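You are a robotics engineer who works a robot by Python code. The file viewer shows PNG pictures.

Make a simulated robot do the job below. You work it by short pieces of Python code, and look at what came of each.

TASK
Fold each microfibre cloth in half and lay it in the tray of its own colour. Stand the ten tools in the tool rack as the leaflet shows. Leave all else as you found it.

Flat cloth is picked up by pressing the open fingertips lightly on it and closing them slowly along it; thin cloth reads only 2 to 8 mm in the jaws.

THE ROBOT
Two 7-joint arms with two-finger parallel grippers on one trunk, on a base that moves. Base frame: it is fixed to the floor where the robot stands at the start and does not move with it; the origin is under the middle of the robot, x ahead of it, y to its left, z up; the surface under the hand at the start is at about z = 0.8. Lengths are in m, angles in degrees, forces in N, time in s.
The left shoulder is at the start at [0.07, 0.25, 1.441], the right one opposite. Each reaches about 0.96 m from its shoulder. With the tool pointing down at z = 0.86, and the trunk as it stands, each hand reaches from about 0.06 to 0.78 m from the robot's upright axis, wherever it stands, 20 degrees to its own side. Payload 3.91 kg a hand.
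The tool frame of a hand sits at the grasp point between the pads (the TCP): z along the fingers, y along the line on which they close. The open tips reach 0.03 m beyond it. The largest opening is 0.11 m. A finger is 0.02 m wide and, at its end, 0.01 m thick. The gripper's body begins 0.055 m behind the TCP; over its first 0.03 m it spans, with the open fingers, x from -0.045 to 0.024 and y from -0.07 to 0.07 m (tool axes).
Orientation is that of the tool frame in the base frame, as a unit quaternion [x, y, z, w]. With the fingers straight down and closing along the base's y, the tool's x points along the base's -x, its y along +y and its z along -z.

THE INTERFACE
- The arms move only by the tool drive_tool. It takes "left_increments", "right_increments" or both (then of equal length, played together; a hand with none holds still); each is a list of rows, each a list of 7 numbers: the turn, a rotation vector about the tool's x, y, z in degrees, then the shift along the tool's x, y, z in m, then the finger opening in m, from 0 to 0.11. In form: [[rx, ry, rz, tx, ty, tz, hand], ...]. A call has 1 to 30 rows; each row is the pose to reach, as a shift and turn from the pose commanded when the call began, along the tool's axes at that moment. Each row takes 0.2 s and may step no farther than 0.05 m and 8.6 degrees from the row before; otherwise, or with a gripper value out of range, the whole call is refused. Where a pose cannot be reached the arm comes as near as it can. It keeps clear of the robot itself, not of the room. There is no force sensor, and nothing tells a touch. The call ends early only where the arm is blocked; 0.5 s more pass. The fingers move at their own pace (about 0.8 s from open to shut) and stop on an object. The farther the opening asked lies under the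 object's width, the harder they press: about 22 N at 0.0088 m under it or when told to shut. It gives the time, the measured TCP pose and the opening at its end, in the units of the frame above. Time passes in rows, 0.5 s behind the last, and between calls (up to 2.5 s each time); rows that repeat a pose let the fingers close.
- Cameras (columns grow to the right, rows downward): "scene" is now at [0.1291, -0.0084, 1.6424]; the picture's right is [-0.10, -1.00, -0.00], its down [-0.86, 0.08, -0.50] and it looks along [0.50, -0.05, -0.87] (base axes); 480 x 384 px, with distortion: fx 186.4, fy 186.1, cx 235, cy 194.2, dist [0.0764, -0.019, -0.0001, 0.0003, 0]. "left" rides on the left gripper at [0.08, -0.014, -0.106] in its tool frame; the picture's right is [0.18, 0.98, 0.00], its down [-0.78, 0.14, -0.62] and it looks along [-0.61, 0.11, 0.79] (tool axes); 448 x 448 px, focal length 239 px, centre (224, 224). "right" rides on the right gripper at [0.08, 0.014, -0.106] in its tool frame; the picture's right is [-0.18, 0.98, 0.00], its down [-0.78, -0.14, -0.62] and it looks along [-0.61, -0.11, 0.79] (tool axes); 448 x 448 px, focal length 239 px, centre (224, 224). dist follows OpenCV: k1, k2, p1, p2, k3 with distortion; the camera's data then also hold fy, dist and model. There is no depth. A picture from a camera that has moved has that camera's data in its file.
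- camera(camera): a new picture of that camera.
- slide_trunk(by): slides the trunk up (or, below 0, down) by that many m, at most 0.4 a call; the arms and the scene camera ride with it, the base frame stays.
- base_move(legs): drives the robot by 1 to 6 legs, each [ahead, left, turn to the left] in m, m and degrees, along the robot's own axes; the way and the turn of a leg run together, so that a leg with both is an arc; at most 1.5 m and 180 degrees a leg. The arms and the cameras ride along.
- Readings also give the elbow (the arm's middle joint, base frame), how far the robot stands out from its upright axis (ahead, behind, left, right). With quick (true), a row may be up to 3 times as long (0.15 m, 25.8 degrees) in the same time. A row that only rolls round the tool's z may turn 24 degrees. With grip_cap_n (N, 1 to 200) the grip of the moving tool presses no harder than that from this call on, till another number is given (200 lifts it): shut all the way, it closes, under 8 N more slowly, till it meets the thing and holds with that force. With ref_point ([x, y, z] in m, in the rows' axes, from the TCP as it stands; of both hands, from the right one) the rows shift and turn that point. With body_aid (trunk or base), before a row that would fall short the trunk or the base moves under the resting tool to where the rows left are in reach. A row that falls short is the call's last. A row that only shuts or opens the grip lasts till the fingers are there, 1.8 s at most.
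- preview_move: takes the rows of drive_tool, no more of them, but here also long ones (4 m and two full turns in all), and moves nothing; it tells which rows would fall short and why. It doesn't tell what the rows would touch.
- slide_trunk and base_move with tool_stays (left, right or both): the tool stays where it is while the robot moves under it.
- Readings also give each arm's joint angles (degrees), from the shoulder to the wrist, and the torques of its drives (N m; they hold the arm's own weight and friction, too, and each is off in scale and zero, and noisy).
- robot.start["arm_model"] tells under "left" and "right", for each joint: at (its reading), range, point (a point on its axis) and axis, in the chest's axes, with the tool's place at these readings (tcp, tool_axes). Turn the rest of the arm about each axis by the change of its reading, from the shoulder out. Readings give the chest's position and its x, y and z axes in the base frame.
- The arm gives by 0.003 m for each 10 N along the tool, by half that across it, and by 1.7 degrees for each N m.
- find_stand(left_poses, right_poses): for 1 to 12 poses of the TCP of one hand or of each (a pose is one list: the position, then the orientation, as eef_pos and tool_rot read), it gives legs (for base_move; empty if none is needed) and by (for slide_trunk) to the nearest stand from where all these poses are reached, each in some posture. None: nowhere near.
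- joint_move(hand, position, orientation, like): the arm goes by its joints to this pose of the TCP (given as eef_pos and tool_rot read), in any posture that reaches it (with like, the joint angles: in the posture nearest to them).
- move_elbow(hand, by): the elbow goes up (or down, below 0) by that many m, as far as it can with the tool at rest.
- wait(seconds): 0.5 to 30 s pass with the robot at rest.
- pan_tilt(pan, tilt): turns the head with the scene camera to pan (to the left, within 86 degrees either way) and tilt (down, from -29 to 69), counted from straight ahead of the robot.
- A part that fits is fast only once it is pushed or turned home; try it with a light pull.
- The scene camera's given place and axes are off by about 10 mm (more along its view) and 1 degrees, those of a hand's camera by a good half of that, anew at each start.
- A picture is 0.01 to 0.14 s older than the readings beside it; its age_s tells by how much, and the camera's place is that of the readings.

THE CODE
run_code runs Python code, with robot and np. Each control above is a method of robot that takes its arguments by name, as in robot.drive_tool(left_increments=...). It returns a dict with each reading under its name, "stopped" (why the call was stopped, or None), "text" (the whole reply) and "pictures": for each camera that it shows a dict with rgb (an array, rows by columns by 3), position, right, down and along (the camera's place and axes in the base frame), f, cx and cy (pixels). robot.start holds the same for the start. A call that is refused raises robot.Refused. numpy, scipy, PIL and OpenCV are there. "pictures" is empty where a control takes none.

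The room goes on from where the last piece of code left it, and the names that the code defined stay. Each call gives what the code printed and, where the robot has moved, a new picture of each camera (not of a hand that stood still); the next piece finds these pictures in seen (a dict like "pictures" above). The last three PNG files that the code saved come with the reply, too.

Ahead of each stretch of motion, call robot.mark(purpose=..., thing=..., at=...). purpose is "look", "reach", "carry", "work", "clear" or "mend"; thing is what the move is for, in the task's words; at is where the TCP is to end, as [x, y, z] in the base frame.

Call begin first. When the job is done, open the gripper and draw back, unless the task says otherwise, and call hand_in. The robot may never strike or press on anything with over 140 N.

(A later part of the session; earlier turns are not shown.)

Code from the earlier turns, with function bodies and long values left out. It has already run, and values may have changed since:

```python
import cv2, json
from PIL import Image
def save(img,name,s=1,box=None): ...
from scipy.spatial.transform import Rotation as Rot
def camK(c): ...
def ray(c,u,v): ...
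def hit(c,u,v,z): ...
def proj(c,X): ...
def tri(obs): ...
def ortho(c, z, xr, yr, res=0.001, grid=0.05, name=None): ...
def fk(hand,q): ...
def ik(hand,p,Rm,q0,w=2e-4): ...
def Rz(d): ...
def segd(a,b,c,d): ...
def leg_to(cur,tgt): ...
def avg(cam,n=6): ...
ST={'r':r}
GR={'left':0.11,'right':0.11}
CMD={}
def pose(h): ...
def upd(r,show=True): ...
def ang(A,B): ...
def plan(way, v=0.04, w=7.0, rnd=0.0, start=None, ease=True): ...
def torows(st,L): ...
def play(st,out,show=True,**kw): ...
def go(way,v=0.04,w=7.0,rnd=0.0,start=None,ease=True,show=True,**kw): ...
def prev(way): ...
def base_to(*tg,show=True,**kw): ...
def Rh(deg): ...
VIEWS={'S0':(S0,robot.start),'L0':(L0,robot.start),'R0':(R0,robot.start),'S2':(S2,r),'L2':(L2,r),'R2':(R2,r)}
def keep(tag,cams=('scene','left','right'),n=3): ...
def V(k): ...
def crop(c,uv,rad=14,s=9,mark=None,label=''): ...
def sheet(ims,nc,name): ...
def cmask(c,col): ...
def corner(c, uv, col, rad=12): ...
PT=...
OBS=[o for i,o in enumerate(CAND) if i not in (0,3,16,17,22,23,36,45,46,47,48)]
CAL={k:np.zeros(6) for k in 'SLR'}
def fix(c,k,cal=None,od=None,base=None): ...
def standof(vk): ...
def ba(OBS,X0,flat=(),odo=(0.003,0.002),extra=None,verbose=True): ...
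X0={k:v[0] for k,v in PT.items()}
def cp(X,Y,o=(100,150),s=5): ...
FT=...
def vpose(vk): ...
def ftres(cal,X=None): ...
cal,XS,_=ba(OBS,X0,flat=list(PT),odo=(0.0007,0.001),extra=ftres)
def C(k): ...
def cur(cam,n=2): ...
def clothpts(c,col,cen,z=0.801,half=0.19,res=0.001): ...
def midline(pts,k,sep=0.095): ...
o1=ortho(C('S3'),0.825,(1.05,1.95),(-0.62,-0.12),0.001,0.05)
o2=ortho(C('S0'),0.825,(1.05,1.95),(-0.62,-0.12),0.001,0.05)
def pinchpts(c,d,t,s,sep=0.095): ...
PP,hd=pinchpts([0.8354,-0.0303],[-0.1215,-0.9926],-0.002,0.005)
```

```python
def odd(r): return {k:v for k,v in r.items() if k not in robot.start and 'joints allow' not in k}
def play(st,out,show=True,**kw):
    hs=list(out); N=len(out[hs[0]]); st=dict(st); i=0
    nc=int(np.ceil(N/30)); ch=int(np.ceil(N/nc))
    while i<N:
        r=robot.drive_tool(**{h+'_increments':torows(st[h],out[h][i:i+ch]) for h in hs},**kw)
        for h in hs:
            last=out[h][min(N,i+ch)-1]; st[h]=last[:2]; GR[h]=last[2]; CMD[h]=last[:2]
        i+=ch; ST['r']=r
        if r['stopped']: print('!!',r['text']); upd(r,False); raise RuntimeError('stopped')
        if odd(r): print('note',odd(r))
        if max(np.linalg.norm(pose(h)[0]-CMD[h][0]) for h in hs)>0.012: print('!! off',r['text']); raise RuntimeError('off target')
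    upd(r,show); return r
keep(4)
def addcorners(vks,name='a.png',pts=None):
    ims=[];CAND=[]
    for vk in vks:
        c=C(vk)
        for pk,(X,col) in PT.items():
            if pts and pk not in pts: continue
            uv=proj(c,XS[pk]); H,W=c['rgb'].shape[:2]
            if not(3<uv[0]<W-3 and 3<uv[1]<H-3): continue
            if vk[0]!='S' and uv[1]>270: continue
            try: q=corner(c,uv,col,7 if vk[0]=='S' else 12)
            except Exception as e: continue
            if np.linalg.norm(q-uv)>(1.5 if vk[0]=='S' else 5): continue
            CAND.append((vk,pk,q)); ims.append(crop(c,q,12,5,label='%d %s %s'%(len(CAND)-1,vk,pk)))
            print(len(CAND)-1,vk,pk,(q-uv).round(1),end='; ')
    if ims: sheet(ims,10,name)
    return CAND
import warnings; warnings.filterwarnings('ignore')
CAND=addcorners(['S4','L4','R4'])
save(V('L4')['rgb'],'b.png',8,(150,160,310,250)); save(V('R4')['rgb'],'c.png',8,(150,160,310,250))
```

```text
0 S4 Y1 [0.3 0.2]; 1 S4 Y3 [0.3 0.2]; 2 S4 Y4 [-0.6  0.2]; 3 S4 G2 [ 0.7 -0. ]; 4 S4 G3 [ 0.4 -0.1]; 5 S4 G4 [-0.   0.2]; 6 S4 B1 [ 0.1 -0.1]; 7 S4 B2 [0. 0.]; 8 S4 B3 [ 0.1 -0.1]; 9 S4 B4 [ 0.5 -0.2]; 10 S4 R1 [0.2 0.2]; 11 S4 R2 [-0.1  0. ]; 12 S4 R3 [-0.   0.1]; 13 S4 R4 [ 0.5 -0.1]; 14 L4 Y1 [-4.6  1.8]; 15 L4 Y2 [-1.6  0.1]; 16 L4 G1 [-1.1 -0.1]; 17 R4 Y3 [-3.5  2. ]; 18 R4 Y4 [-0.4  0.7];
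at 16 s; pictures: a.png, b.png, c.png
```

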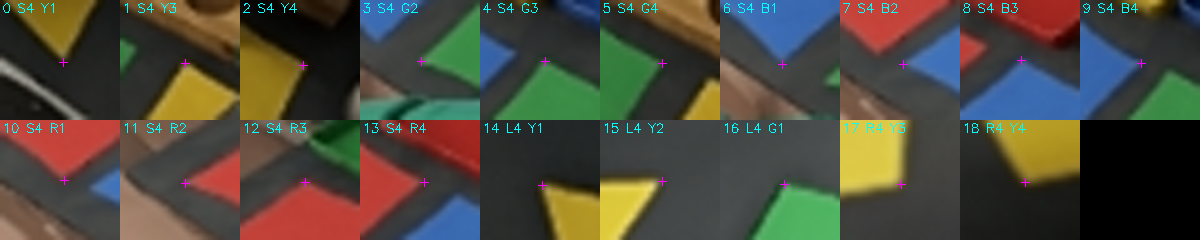

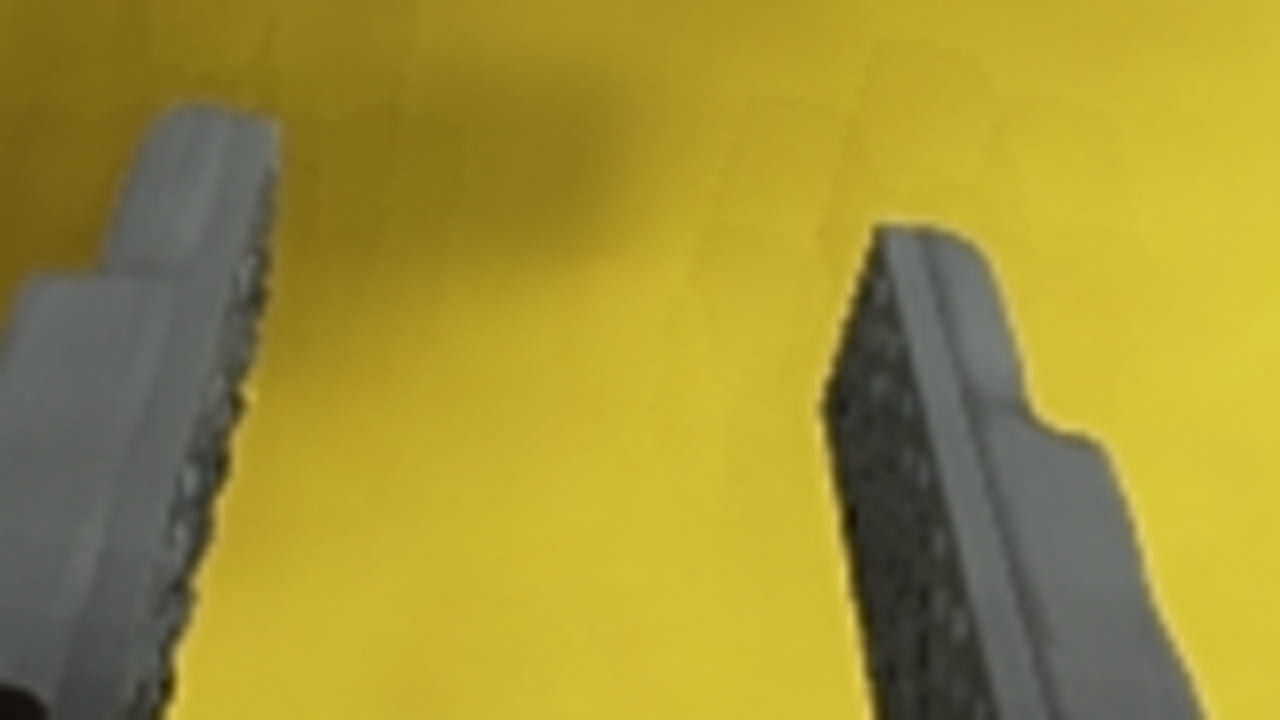

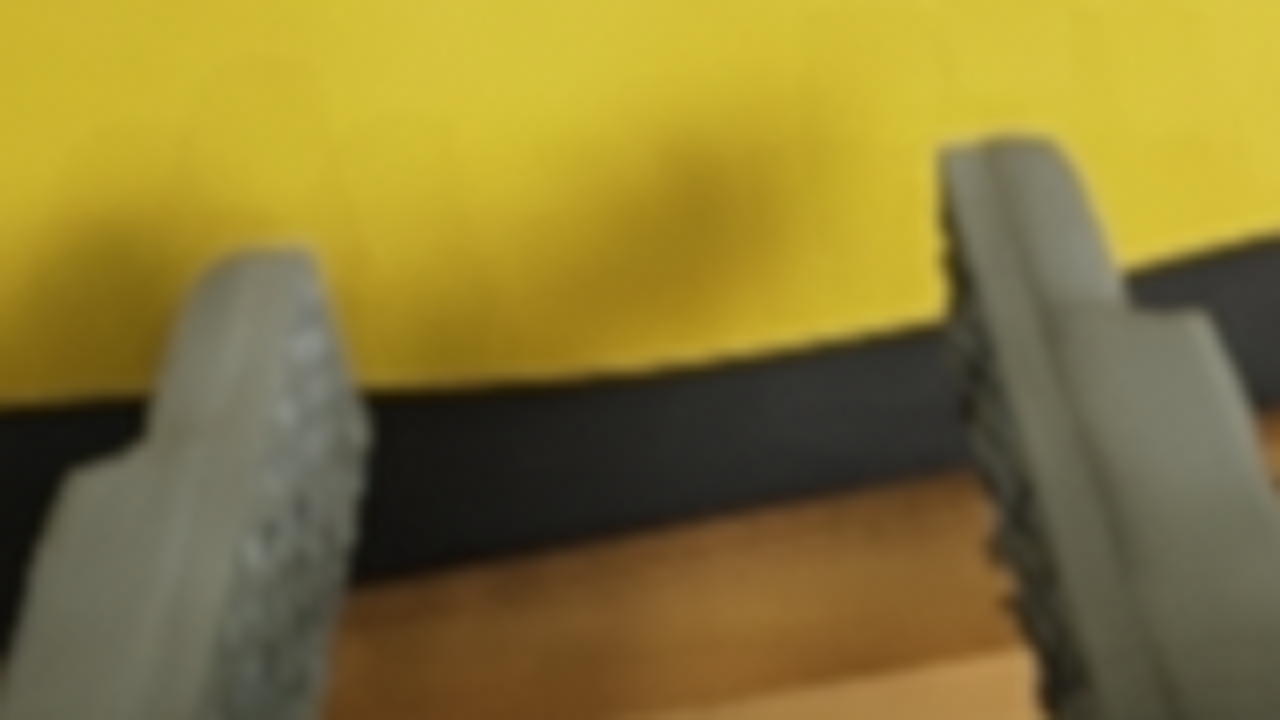

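```python
OBS+=CAND
W_=0.0088
FT=[(a,[np.sign(b[0])*W_,b[1],b[2]],c_) for a,b,c_ in FT]
o=(150,160)
FT+=[('L4',[W_,-0.0251,0.03],cp(281,122,o,8)),('L4',[W_,0.0251,0.03],cp(877,227,o,8)),('L4',[-W_,0.0251,0.03],cp(822,405,o,8)),
     ('R4',[W_,-0.0251,0.03],cp(315,250,o,8)),('R4',[-W_,-0.0251,0.03],cp(372,425,o,8)),('R4',[W_,0.0251,0.03],cp(940,152,o,8))]
cal,XS,D=ba(OBS,XS,flat=list(PT),odo=(0.0007,0.001),extra=ftres)
print((ftres(cal)*0.7).reshape(-1,2).T.round(1))
for k in ('Y1','Y2','Y3','Y4','G1','R3'): print(k,XS[k])
CAL.update(cal)
print(midline(clothpts(C('S3'),'yellow',(0.835,-0.03)),'Y'))
print(D[2]['L4'],D[2]['R4'])
```

```text
S [-0.75  0.26 -0.47] [ -2.  -11.3   4.3]
L [ 0.14 -0.06 -0.3 ] [ 3.3  4.3 -9.4]
R [ 0.15 -0.12 -0.17] [-2.7  1.2 -2.3]
stand [-0.0012 -0.0005 -0.1   ] [-0.3 -0. ] -0.01
stand [  0.6176   0.6283 -59.3   ] [0.3 0.1] 0.02
stand [  0.6986   0.344  -60.8   ] [-0.  -0.1] 0.01
{'S0': 0.27, 'S2': 0.12, 'L2': 0.21, 'R2': 0.32, 'S3': 0.22, 'L3': 0.34, 'R3': 0.54, 'S4': 0.13, 'L4': 0.14, 'R4': 0.34}
[[-0.2 -0.3 -0.6  0.1 -0.6  0.2 -0.3 -0.3  1.9  0.   0.4  0.8  0.3 -0.1]
 [ 1.8 -0.   0.8  0.3  1.4  0.2  1.2  0.7 -0.  -0.9 -2.3 -0.7 -0.8 -0.5]]
Y1 [0.7238 0.1084 0.8008]
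Y2 [0.9728 0.0818 0.8002]
Y3 [ 0.9424 -0.1707  0.7999]
Y4 [ 0.6951 -0.1423  0.8001]
G1 [0.9999 0.089  0.799 ]
R3 [ 1.8055 -0.1933  0.8001]
(array([ 0.8335, -0.0307]), array([-0.1167, -0.9932]), [(-0.115, -0.0002, 0.249), (-0.095, -0.001, 0.248), (-0.05, -0.0021, 0.251), (0, -0.0053, 0.255), (0.05, -0.0057, 0.249), (0.095, -0.0028, 0.247), (0.115, -0.0014, 0.249)], (np.float64(-0.12129641473082517), np.float64(0.13364939087641745)))
[[ 0.2993 -0.1181]
 [-0.0205  0.0655]
 [ 0.0001  0.124 ]] [[ 0.5336 -0.3809]
 [-0.1005 -0.1733]]
at 16 s; pictures: none, as the robot has not moved
```

```python
PP,hd=pinchpts([0.8335,-0.0307],[-0.1167,-0.9932],-0.0025,0.005)
t0={h:np.array(ST['r'][h+'_joint torques']) for h in PP}
r=go({h:[(np.r_[PP[h],0.836],Rh(hd),None),(np.r_[PP[h],0.8285],Rh(hd),None)] for h in PP},v=[0.02,0.005])
for h in PP: print(h,pose(h)[0]-CMD[h][0],np.array(r[h+'_joint torques'])-t0[h])
```

```text
left [0.8415 0.0593 0.831 ] z [-0.001 -0.001 -1.   ] y [ 0.993 -0.12  -0.001] open 0.0501 q [36.9, 17.9, -85.6, 113.5, 38.3, -96.8, 53.8] elb [1.1553, 0.2516, 0.9929]
right [ 0.8206 -0.1292  0.8312] z [ 0.001  0.001 -1.   ] y [ 0.993 -0.116  0.001] open 0.0503 q [32.2, 30.2, -60.4, 104.7, -137.5, 94.5, -85.0] elb [0.4491, -0.1017, 1.0064]
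t 17.1 base [0.6986, 0.3441, -60.8] chest z 1.3016 stopped None {"left joints allow a turn about the tool's z of": [270.0, -170.0], "right joints allow a turn about the tool's z of": [280.0, -100.0]}
left [-0.      0.0003  0.0025] [-2.59  1.03 -2.81 -1.7   0.32 -0.14  0.03]
right [0.0013 0.0005 0.0027] [-3.21  0.89 -2.81 -1.96  0.12  0.02  0.06]
at 17 s; pictures: scene, right, left
```

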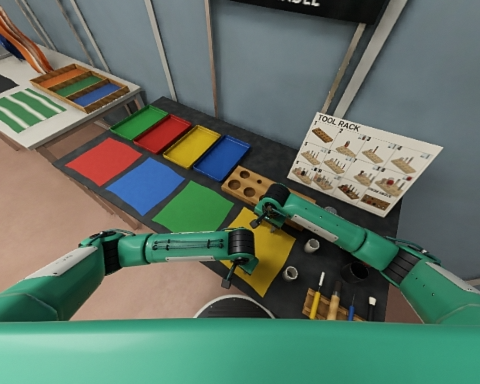

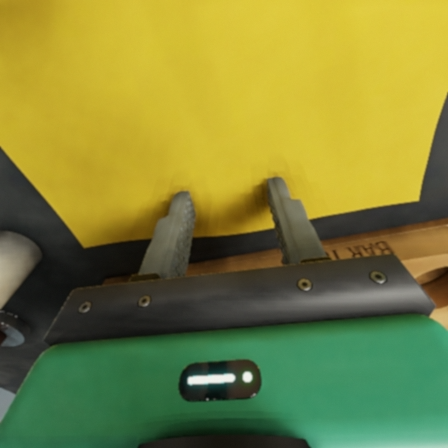

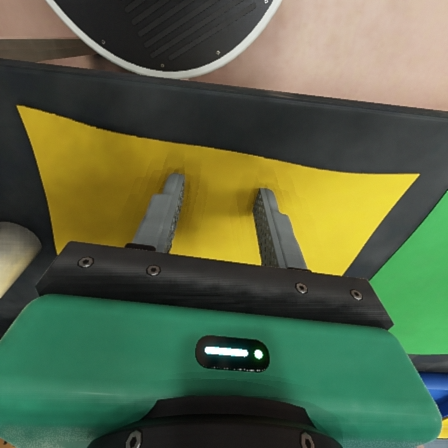

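```python
def slowclose(hs,w0=0.05,step=0.005,end=0.0,**kw):
    gs=list(np.arange(w0-step,end+0.0031,-step))+[end,end]
    r=robot.drive_tool(**{h+'_increments':[[0,0,0,0,0,0,float(g)] for g in gs] for h in hs},**kw)
    for h in hs: GR[h]=end
    return upd(r)
robot.mark(purpose="work",thing="yellow microfibre cloth",at=[*map(float,PP['right']),0.83])
r=slowclose(['left','right'])
```

```text
left [0.8412 0.0595 0.831 ] z [-0.002 -0.007 -1.   ] y [ 0.993 -0.121 -0.001] open 0.0022 q [36.8, 18.0, -85.5, 113.6, 38.1, -96.7, 53.9] elb [1.1577, 0.2535, 0.9917]
right [ 0.8204 -0.1293  0.8313] z [-0.004  0.004 -1.   ] y [ 0.994 -0.113 -0.004] open 0.0068 q [32.4, 30.1, -60.5, 104.5, -137.2, 94.8, -85.1] elb [0.4532, -0.1028, 1.0085]
t 25.1 base [0.6986, 0.3441, -60.8] chest z 1.3012 stopped None {"left joints allow a turn about the tool's z of": [270.0, -170.0], "right joints allow a turn about the tool's z of": [280.0, -100.0]}
at 25 s; pictures: scene, right, left
```

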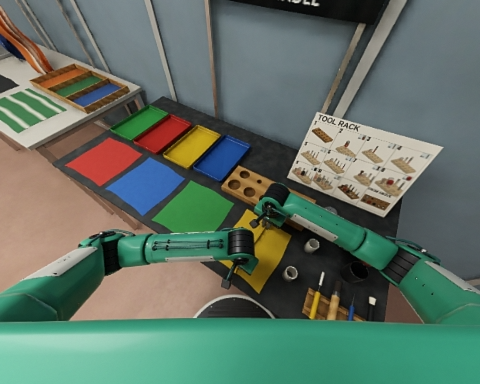

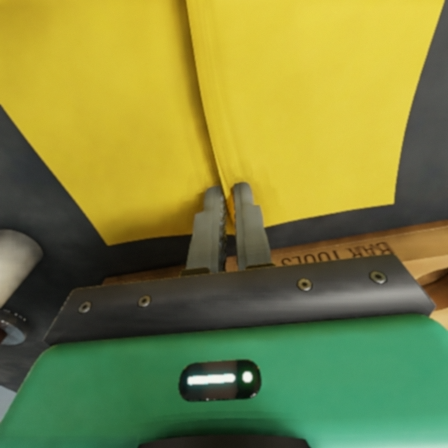

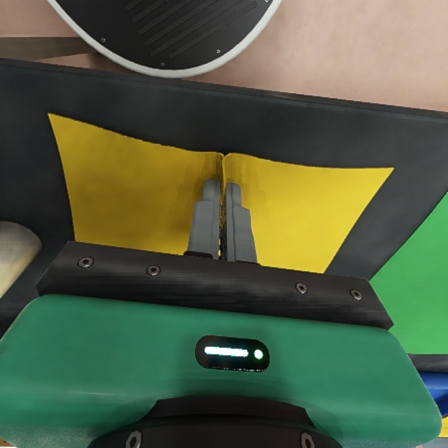

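```python
save(seen['right']['rgb'],'b.png',5,(150,120,310,280))
robot.mark(purpose="work",thing="yellow microfibre cloth",at=[*map(float,PP['right']),1.02])
r=go({h:[(np.r_[PP[h],0.86],Rh(hd),None),(np.r_[PP[h],1.02],Rh(hd),None)] for h in PP},v=[0.012,0.022],start=dict(CMD))
save(avg('scene',2)['rgb'],'a.png',6,(160,160,360,320))
```

```text
left [0.8416 0.0599 1.022 ] z [-0.003 -0.003 -1.   ] y [ 0.993 -0.117 -0.003] open 0.0022 q [68.9, 14.5, -89.2, 128.9, 70.7, -99.1, 76.5] elb [1.1995, 0.1266, 1.1629]
right [ 0.8189 -0.1296  1.0188] z [-0.001  0.004 -1.   ] y [ 0.993 -0.121 -0.002] open 0.002 q [60.8, 37.0, -70.7, 119.0, -110.0, 101.4, -67.8] elb [0.4625, -0.2042, 1.1445]
t 28.1 base [0.6986, 0.3442, -60.8] chest z 1.3002 stopped None {"left joints allow a turn about the tool's z of": [250.0, -100.0], "right joints allow a turn about the tool's z of": [240.0, -100.0]}
at 29 s; pictures: scene, right, left, b.png, a.png
```

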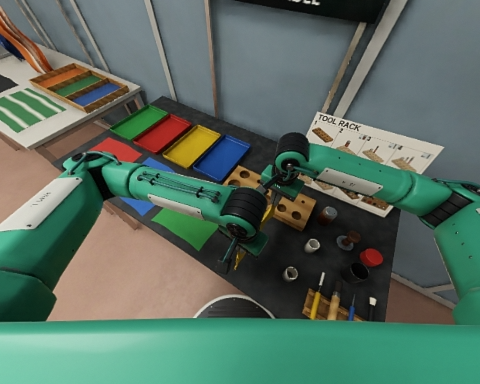

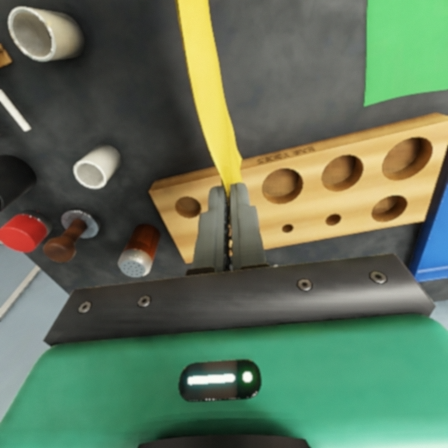

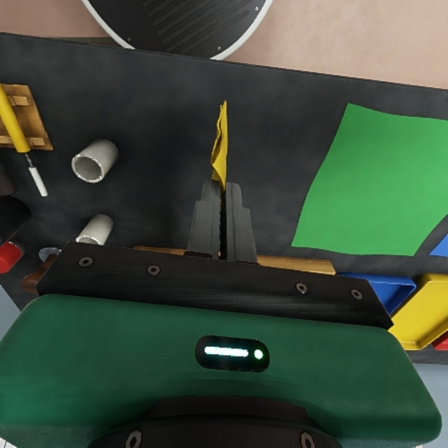

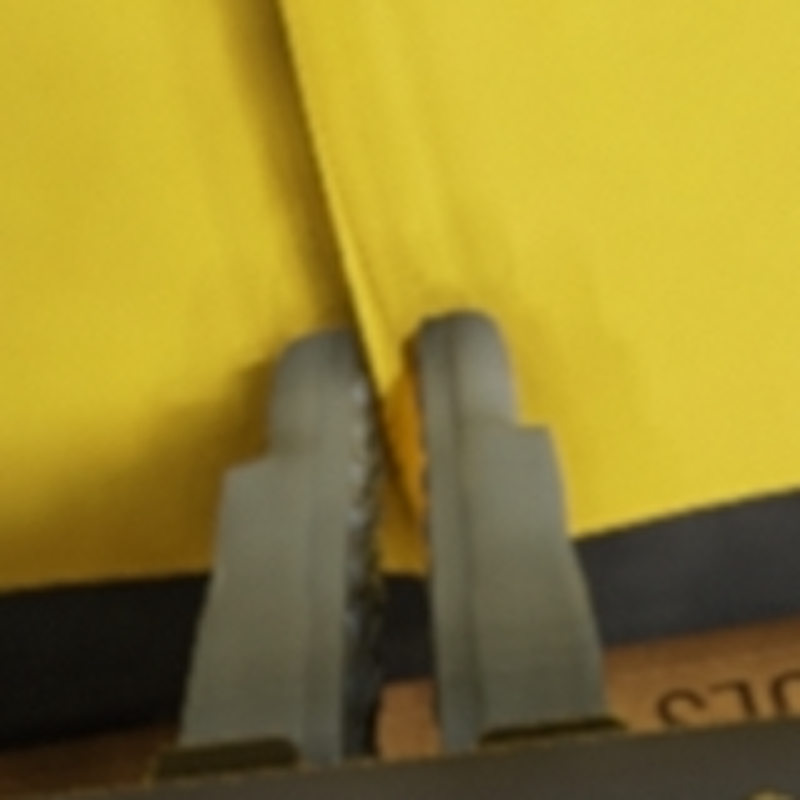

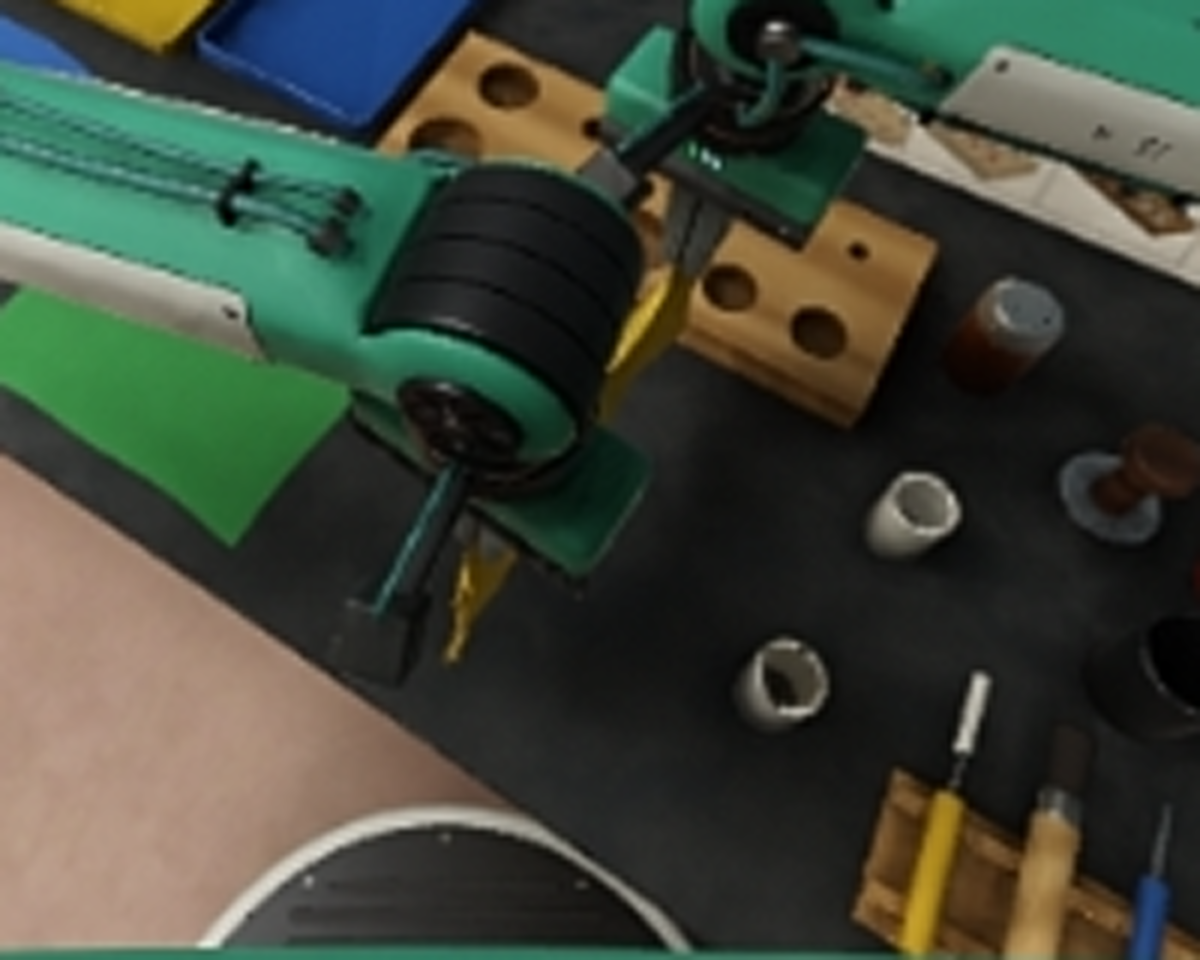

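```python
keep(5)
robot.mark(purpose="carry",thing="yellow microfibre cloth",at=[1.34,-0.15,1.02])
r=base_to([1.19,0.318,-60.8])
keep(6)
o1=ortho(C('S6'),0.825,(1.05,1.95),(-0.62,-0.12),0.001,0.05);o2=ortho(C('R6'),0.825,(1.05,1.95),(-0.62,-0.12),0.001,0.05)
Image.fromarray(np.hstack([o1,o2])).save('a.png')
```

```text
left [1.3301 0.0304 1.0197] z [-0.003 -0.003 -1.   ] y [ 0.992 -0.124 -0.003] open 0.0022 q [68.8, 14.6, -89.2, 128.9, 70.7, -99.1, 76.4] elb [1.6916, 0.0957, 1.1575]
right [ 1.307  -0.159   1.0195] z [-0.001  0.004 -1.   ] y [ 0.992 -0.126 -0.002] open 0.002 q [60.7, 36.9, -70.7, 118.9, -110.1, 101.4, -67.8] elb [0.947, -0.2341, 1.1426]
t 32.7 base [1.1903, 0.3165, -61.0] chest z 1.2994 stopped None {}
at 35 s; pictures: scene, right, left, a.png
```

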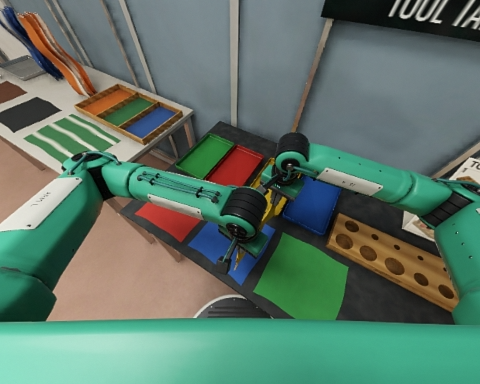

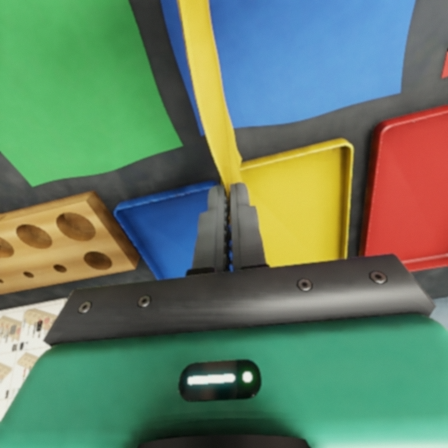

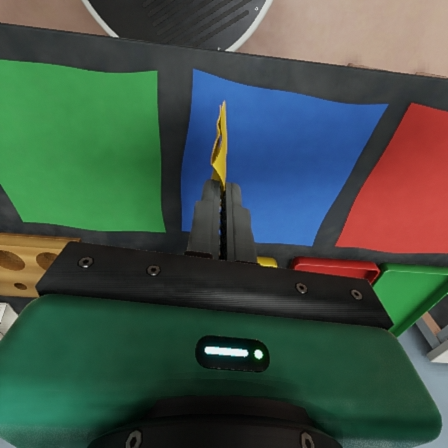

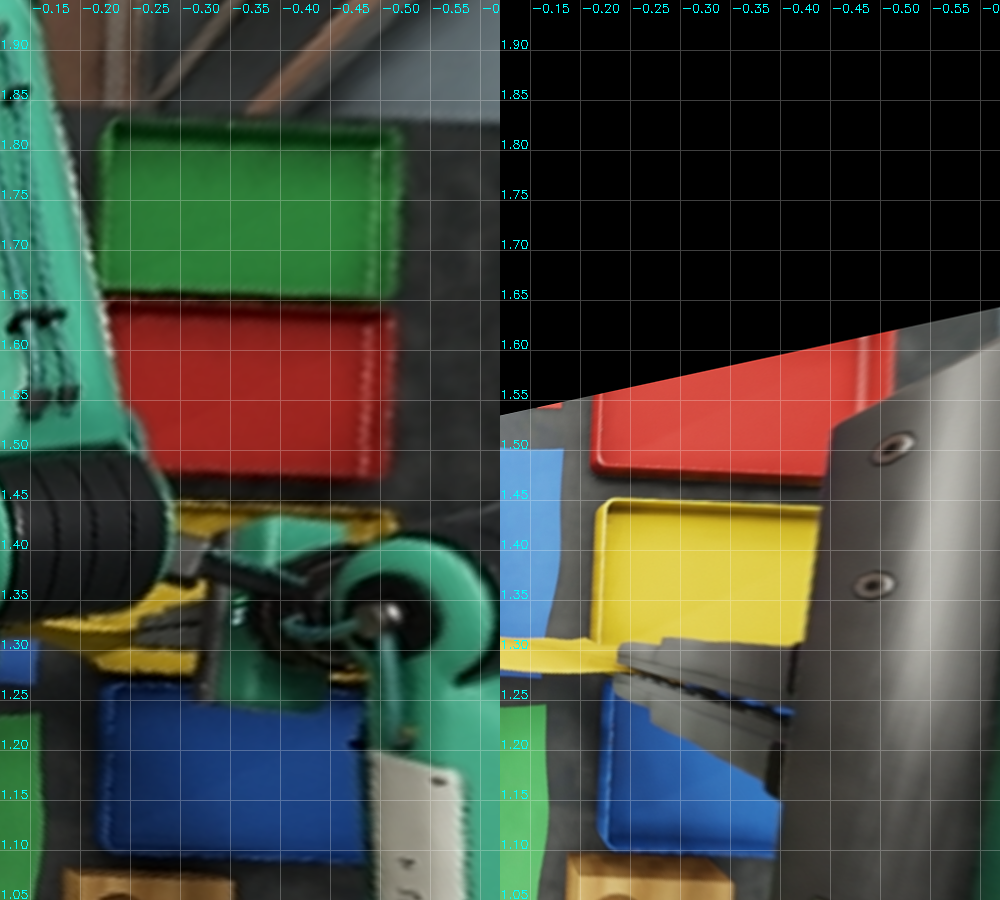

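```python
TR={'blue':[1.180,-0.372,-91.8],'yellow':[1.360,-0.364,-92.0],'red':[1.563,-0.363,-92.3],'green':[1.741,-0.370,-92.2]}
def rect(t,L,W,z):
    R=Rz(t[2])[:2,:2]; q=np.array([[1,1],[1,-1],[-1,-1],[-1,1],[1,1]])*[L/2,W/2]
    q=np.vstack([np.linspace(q[i],q[i+1],12) for i in range(4)])
    return np.c_[q@R.T+t[:2],np.full(len(q),z)]
def overlay(c,polys,box,s,name=None,col=(255,0,255)):
    im=cv2.resize(c['rgb'][box[1]:box[3],box[0]:box[2]],None,fx=s,fy=s,interpolation=cv2.INTER_CUBIC).copy()
    for X in polys:
        q=(proj(c,X)-box[:2]+0.5)*s-0.5
        for a in q:
            if abs(a).max()<5000: cv2.circle(im,(int(round(a[0])),int(round(a[1]))),1,col,-1)
    if name: Image.fromarray(im).save(name)
    return im
pl=[rect(t,0.302,0.174,0.825) for t in TR.values()]
overlay(C('S4'),pl,(100,95,260,190),8,'a.png')
overlay(C('R6'),pl,(90,90,448,290),4,'b.png')
overlay(C('L6'),pl,(240,230,448,350),6,'c.png')
```

```text
at 35 s; pictures: a.png, b.png, c.png
```

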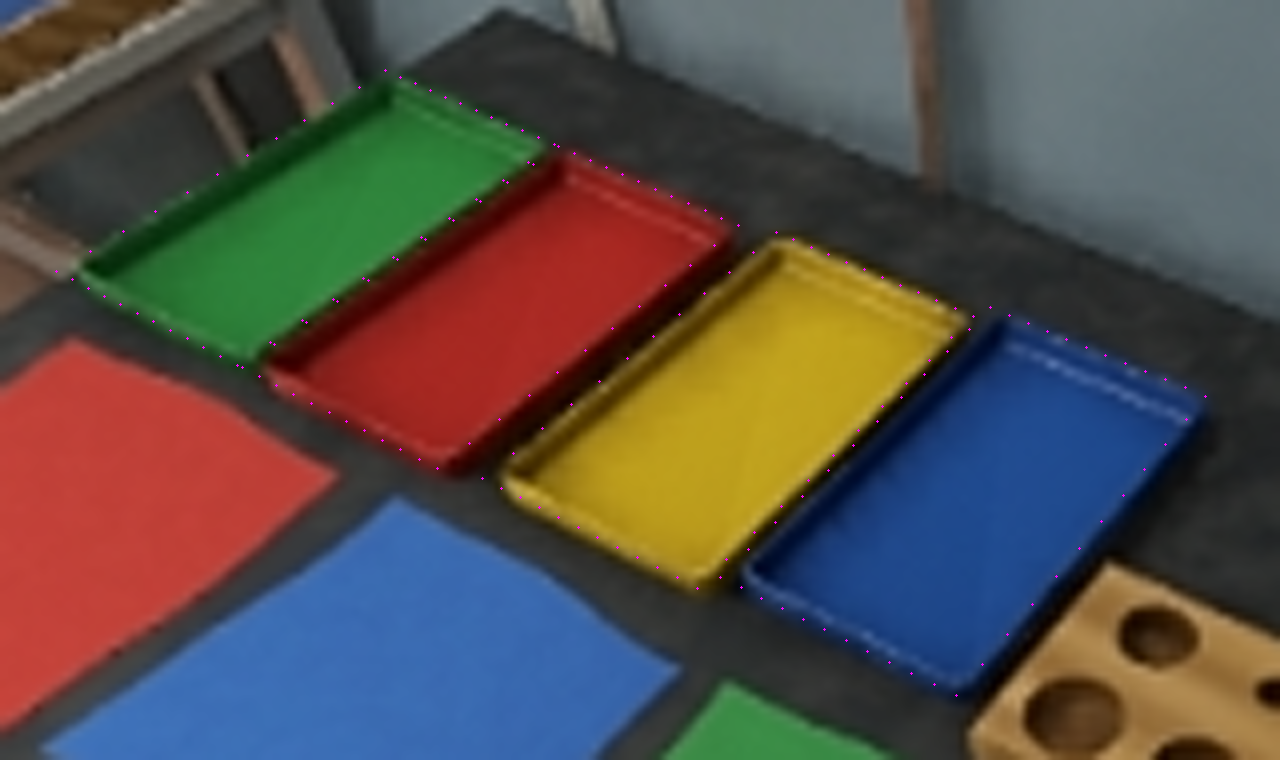

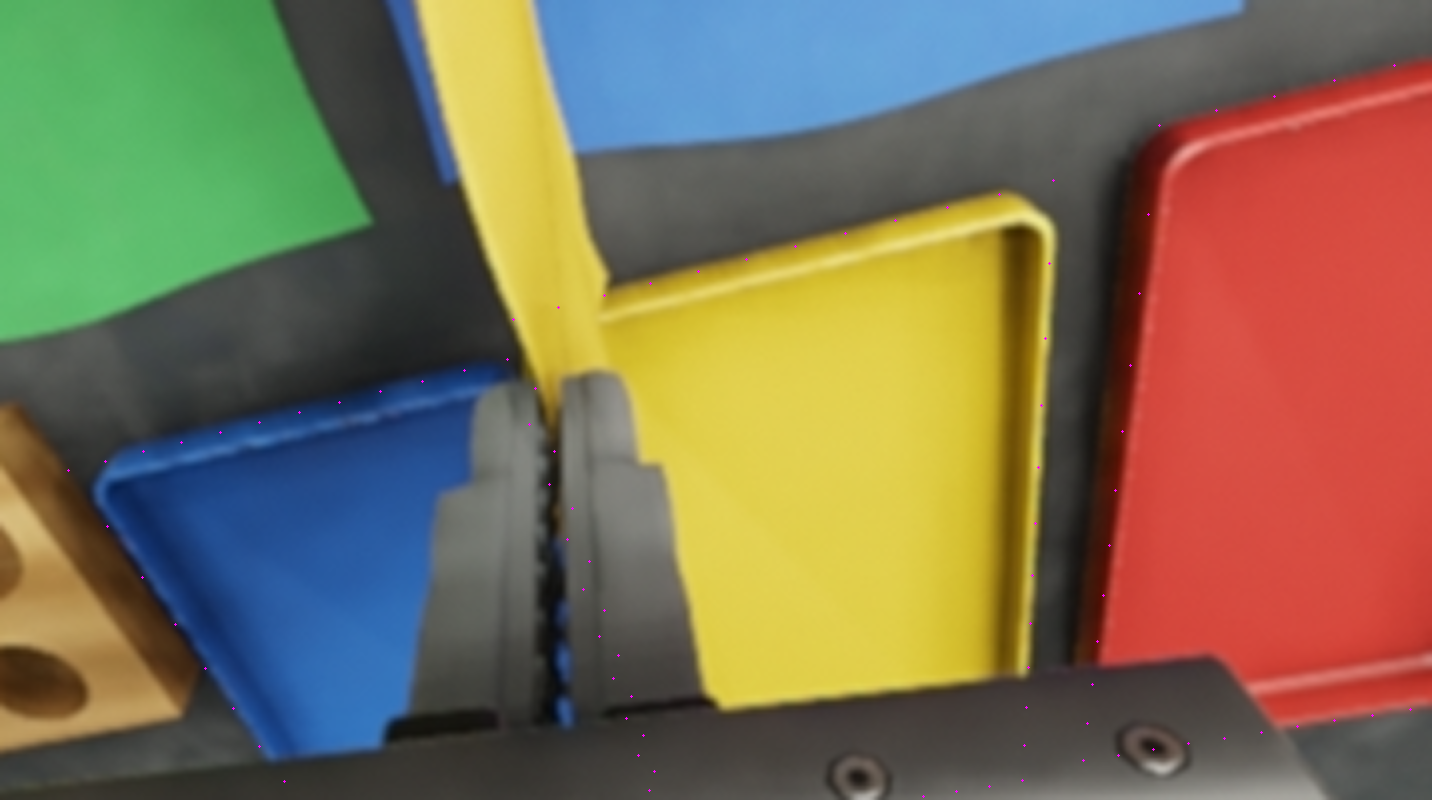

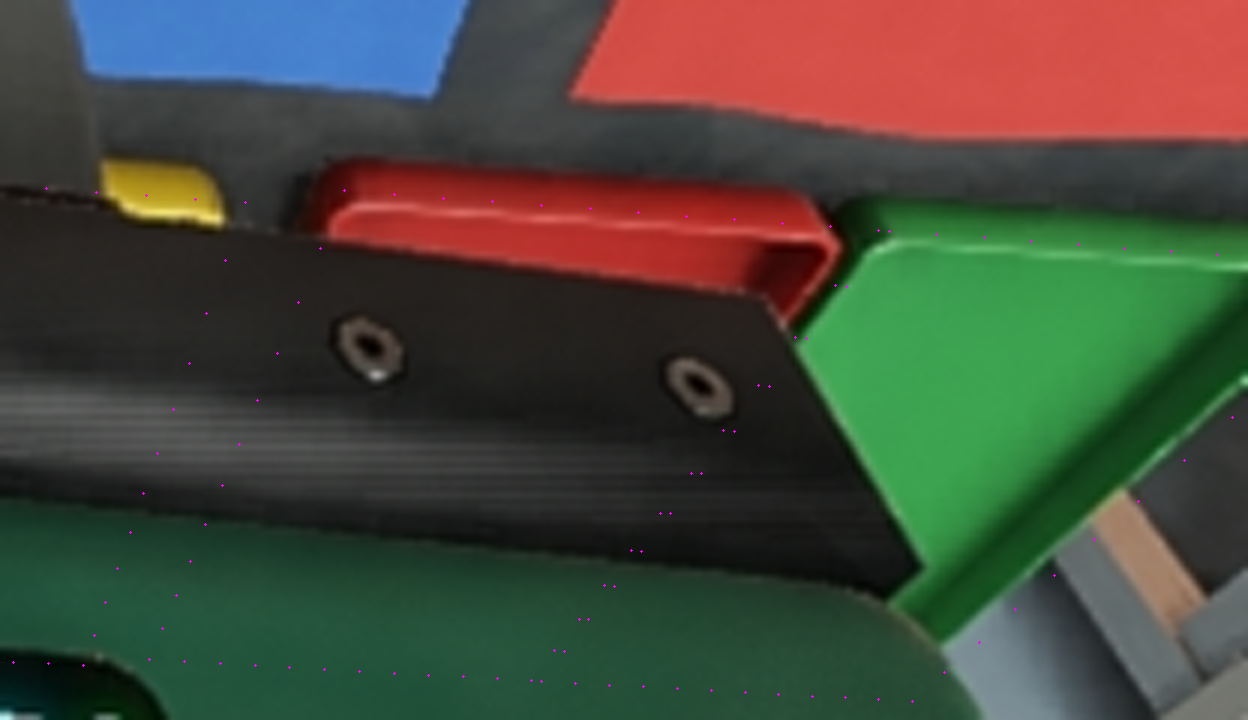

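```python
TR={'blue':[1.182,-0.375,-92.2],'yellow':[1.3625,-0.3675,-92.3],'red':[1.565,-0.366,-92.3],'green':[1.743,-0.373,-92.2]}
def laypose(t,off,ztip,phi,s=0.0,sep=0.095):
    d=Rz(t[2])[:,0]; n=Rz(t[2])[:,1]; c=np.array([t[0],t[1],0])+n*off+d*s; c[2]=ztip
    z=np.sin(np.radians(phi))*n+np.array([0,0,-np.cos(np.radians(phi))]); x=-d; R=np.array([x,np.cross(z,x),z]).T
    return {'left':(c-sep*d-0.03*z,R),'right':(c+sep*d-0.03*z,R)}
def layway(t,L,s=0.0,sep=0.095):
    ps=[laypose(t,a,b,c_,s,sep) for a,b,c_,g in L]
    return {h:[(p[h][0],p[h][1],l[3]) for p,l in zip(ps,L)] for h in ('left','right')}
LAY=[(0.068,0.945,0,None),(0.066,0.915,0,None),(0.04,0.888,8,None),(-0.01,0.843,25,None),(-0.04,0.82,35,None)]
prev(layway(TR['yellow'],LAY,0.002))
```

```text
left hand would fall short: row 5 (row 5: the arm would meet the robot's body; short by 0.026 m and 6.0 degrees; the last pose is in reach with the trunk moved by -0.35 m; with body_aid the robot looks for a place from which the rows are in reach)
at 35 s; pictures: scene
```

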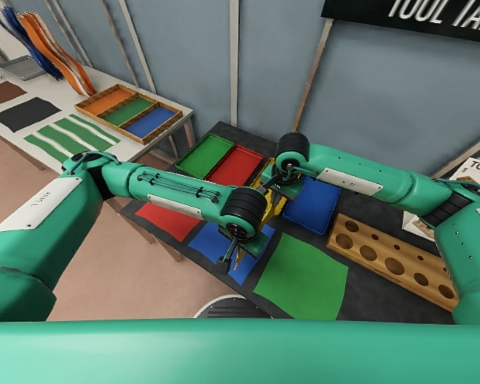

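```python
def armsat(poses,base,zs,q0=None):
    res={}
    for h in poses:
        p=Rz(-base[2])@(poses[h][0]-np.array([base[0],base[1],0]))-[0.005,0,zs]
        q,e,eo=ik(h,p,Rz(-base[2])@poses[h][1],ST['r'][h+'_joint angles'] if q0 is None else q0[h])
        a,Rm,pts=fk(h,q); res[h]=dict(q=q,e=e,eo=eo,pts=pts,tcp=a,reach=np.linalg.norm(p-0.19*(Rz(-base[2])@poses[h][1])[:,2]-pts[1]))
    return res
def summary(res):
    l,r_=res['left'],res['right']
    d=min(segd(l['pts'][3],l['pts'][5],r_['pts'][3],r_['pts'][5]),segd(l['pts'][5],l['tcp'],r_['pts'][3],r_['pts'][5]))
    return 'reach %.3f %.3f d %.3f q6 %4.0f %4.0f'%(l['reach'],r_['reach'],d,l['q'][5],r_['q'][5])
t=TR['yellow']
for base in ([1.19,0.3165,-61],[1.14,0.3165,-61],[1.09,0.3165,-61],[1.12,0.3165,-55],[1.19,0.3165,-68]):
    print(base,'|',summary(armsat(laypose(t,0.066,0.915,0),base,1.3)),'|',summary(armsat(laypose(t,-0.04,0.82,25),base,1.3)),'|',summary(armsat(laypose(t,-0.04,0.82,35),base,1.3)))
for ph in (20,25,30):
    LAY=[(0.068,0.945,0,None),(0.066,0.915,0,None),(0.04,0.888,6,None),(-0.01,0.843,18,None),(-0.04,0.82,ph,None)]
    prev(layway(TR['yellow'],LAY,0.002))
```

```text
[1.19, 0.3165, -61] | reach 0.672 0.749 d 0.148 q6  -85   83 | reach 0.733 0.690 d 0.155 q6  -92   61 | reach 0.750 0.688 d 0.169 q6  -97   56
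[1.14, 0.3165, -61] | reach 0.673 0.778 d 0.127 q6  -84   78 | reach 0.720 0.708 d 0.147 q6  -87   60 | reach 0.735 0.703 d 0.145 q6  -96   55
[1.09, 0.3165, -61] | reach 0.678 0.809 d 0.132 q6  -84   74 | reach 0.711 0.728 d 0.146 q6  -85   60 | reach 0.723 0.721 d 0.142 q6  -89   54
[1.12, 0.3165, -55] | reach 0.701 0.764 d 0.145 q6  -84   81 | reach 0.738 0.693 d 0.166 q6  -89   59 | reach 0.751 0.688 d 0.179 q6  -93   53
[1.19, 0.3165, -68] | reach 0.642 0.780 d 0.120 q6  -85   78 | reach 0.707 0.718 d 0.136 q6  -89   62 | reach 0.725 0.714 d 0.129 q6  -94   58
every row is in reach
left hand would fall short: row 5 (row 5: the arm would meet the robot's body; short by 0.004 m and 1.0 degrees; the last pose is in reach with the trunk moved by -0.35 m; with body_aid the robot looks for a place from which the rows are in reach)
left hand would fall short: row 5 (row 5: the arm would meet the robot's body; short by 0.014 m and 4.0 degrees; the last pose is in reach with the trunk moved by -0.35 m; with body_aid the robot looks for a place from which the rows are in reach)
at 35 s; pictures: scene
```

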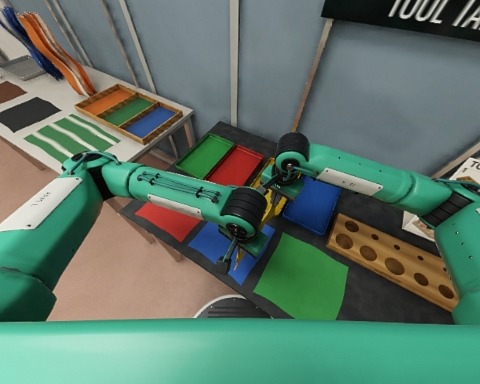

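```python
t=TR['yellow']
w=layway(t,[(0.064,0.975,0,None),(0.066,0.94,0,None)],0.002)
for h in w: w[h][0]=(w[h][0][0]+[0,0.04,0],)+w[h][0][1:]
robot.mark(purpose="carry",thing="yellow microfibre cloth",at=list(map(float,w['right'][-1][0])))
r=go(w,v=0.03,rnd=1.5)
save(avg('scene',2)['rgb'],'a.png',8,(170,110,320,230))
```

```text
left [ 1.4313 -0.2773  0.9711] z [ 0.006 -0.    -1.   ] y [ 0.999 -0.04   0.006] open 0.0022 q [73.4, 2.9, -85.2, 67.9, 72.7, -87.3, 33.4] elb [1.6287, 0.0393, 1.1896]
right [ 1.4237 -0.4683  0.9697] z [ 0.001 -0.001 -1.   ] y [ 0.999 -0.042  0.001] open 0.002 q [74.1, 11.7, -73.2, 38.5, -110.3, 85.7, -123.4] elb [1.1364, -0.2315, 1.1972]
t 38.6 base [1.1902, 0.3165, -61.0] chest z 1.3005 stopped None {"left joints allow a turn about the tool's z of": [200.0, -160.0], "right joints allow a turn about the tool's z of": [300.0, -40.0]}
at 39 s; pictures: scene, right, left, a.png
```

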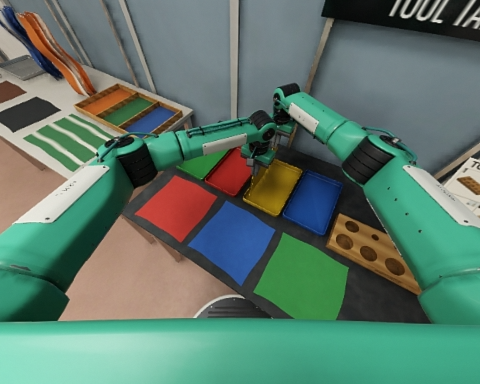

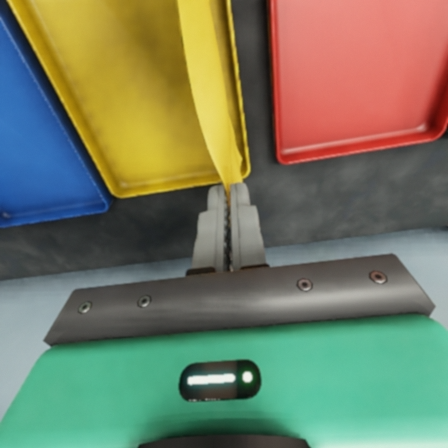

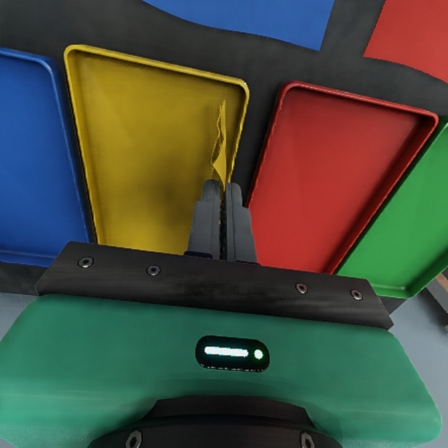

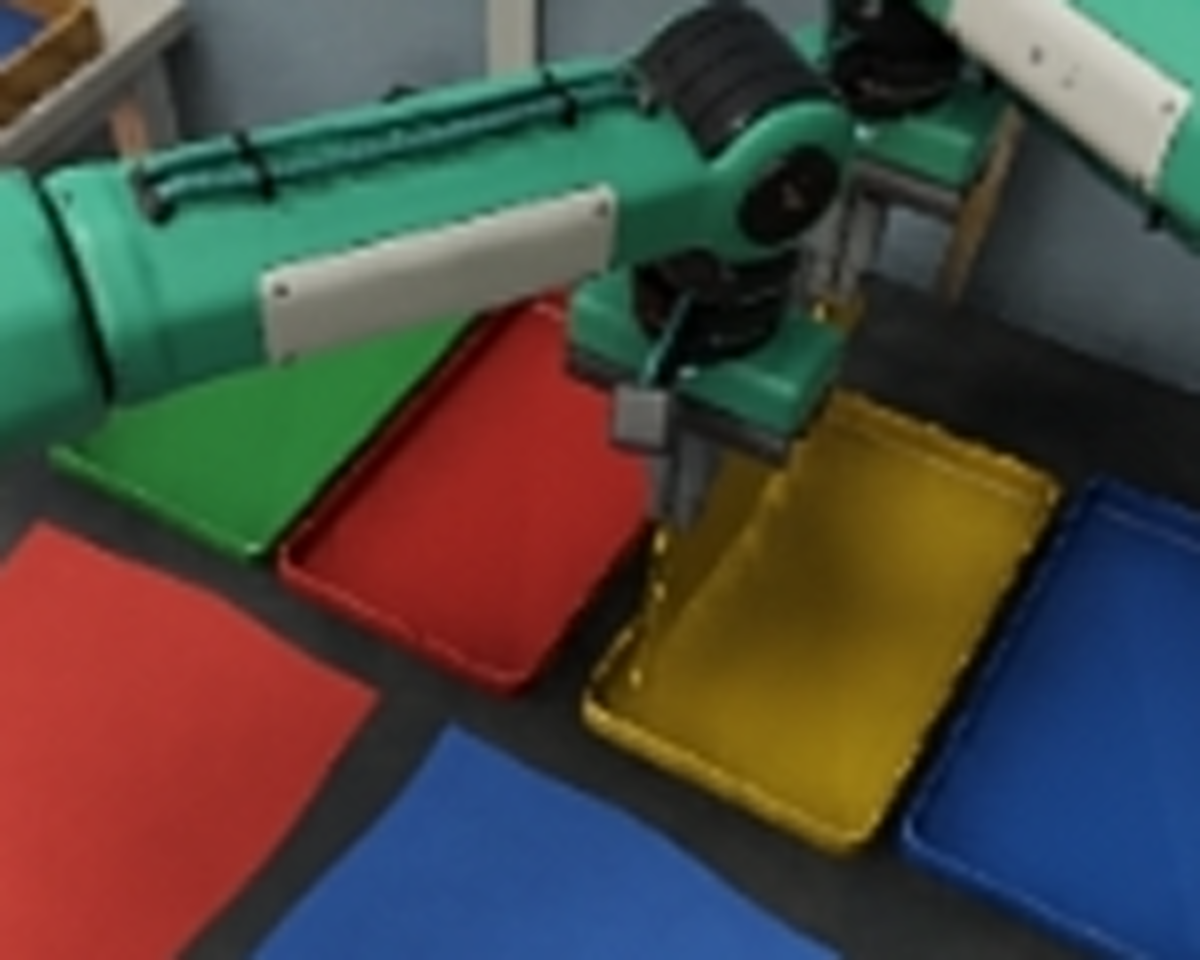

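```python
keep(7)
print(tri([(C('L7'),225,100),(C('S7'),*cp(635,682,(170,110),8))]))
o1=ortho(C('L7'),0.825,(1.2,1.7),(-0.56,-0.18),0.0006,0.05);o2=ortho(C('R7'),0.825,(1.2,1.7),(-0.56,-0.18),0.0006,0.05)
Image.fromarray(np.hstack([o1,o2])).save('a.png')
save(V('L7')['rgb'],'b.png',6,(160,70,280,210))
```

```text
(array([ 1.428 , -0.2398,  0.8396]), [0.0029, 0.0029])
at 39 s; pictures: a.png, b.png
```

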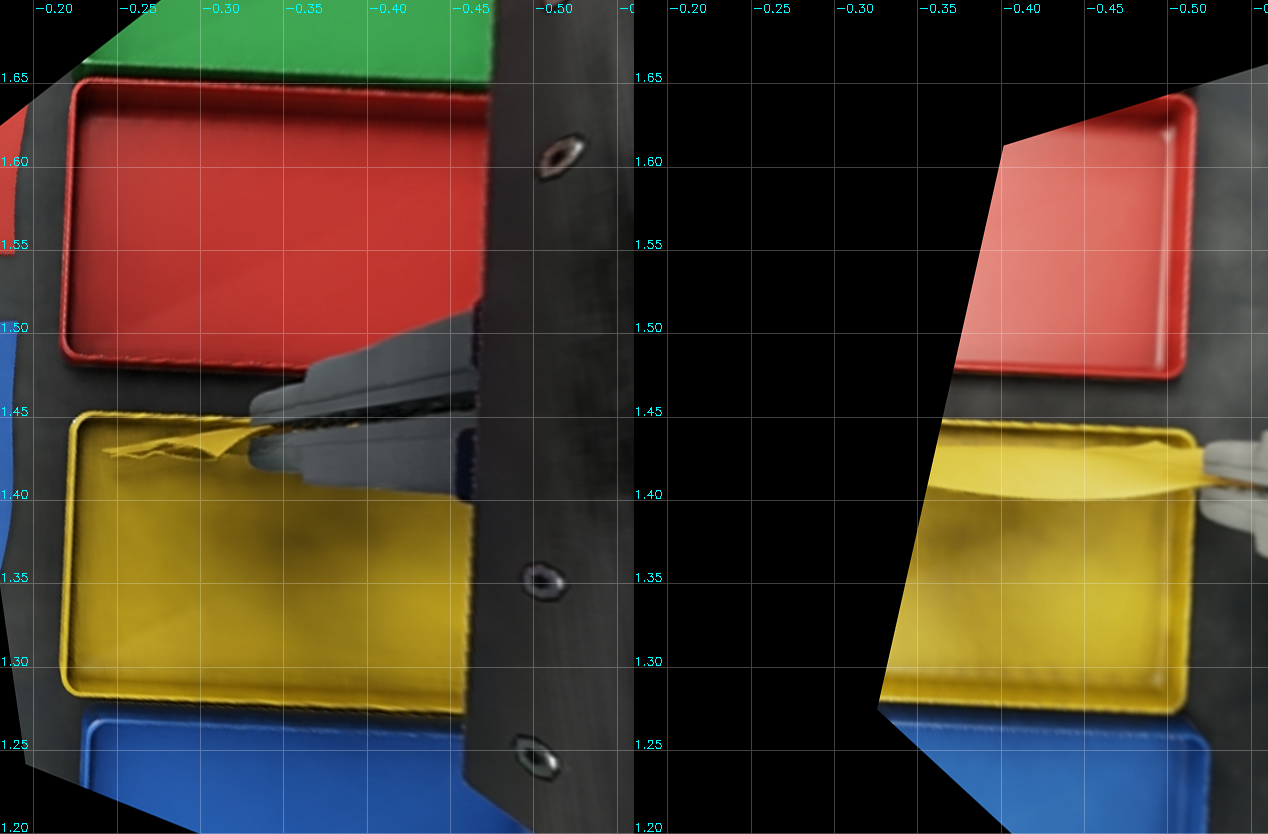

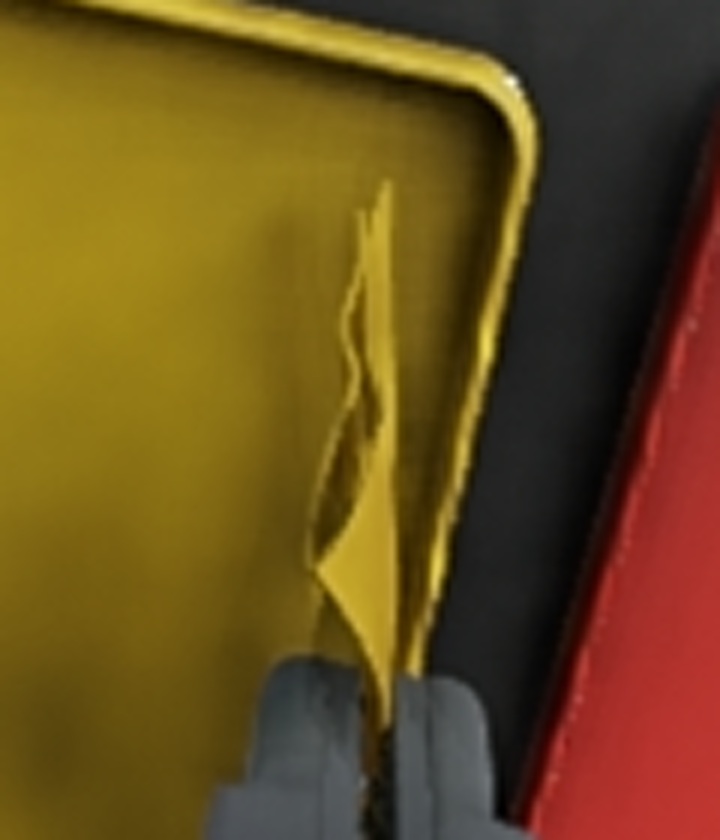

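```python
TR['yellow']=[1.363,-0.3675,-92.2]; TR['red']=[1.5635,-0.366,-92.2]; TR['blue']=[1.181,-0.378,-92.2]
t=TR['yellow']
LAY=[(0.070,0.915,0,None),(0.042,0.892,4,None),(-0.008,0.85,14,None),(-0.04,0.819,20,None)]
w=layway(t,LAY,0.005)
robot.mark(purpose="carry",thing="yellow microfibre cloth",at=list(map(float,w['right'][-1][0])))
r=go(w,v=0.013,rnd=1.0)
save(avg('scene',2)['rgb'],'a.png',8,(210,120,360,240))
```

```text
left [ 1.3168 -0.2751  0.8458] z [ 0.337 -0.015 -0.941] y [ 0.941 -0.036  0.337] open 0.0022 q [65.0, -19.4, -99.9, 46.6, 57.8, -86.0, 42.2] elb [1.471, 0.008, 1.1414]
right [ 1.3094 -0.4636  0.8478] z [ 0.341 -0.013 -0.94 ] y [ 0.939 -0.032  0.341] open 0.002 q [54.8, 32.0, -63.8, 58.5, -105.0, 63.6, -130.9] elb [0.9733, -0.216, 1.1064]
t 42.9 base [1.1902, 0.3165, -61.0] chest z 1.3014 stopped None {"left joints allow a turn about the tool's z of": [210.0, -130.0], "right joints allow a turn about the tool's z of": [310.0, -40.0]}
at 43 s; pictures: scene, right, left, a.png
```

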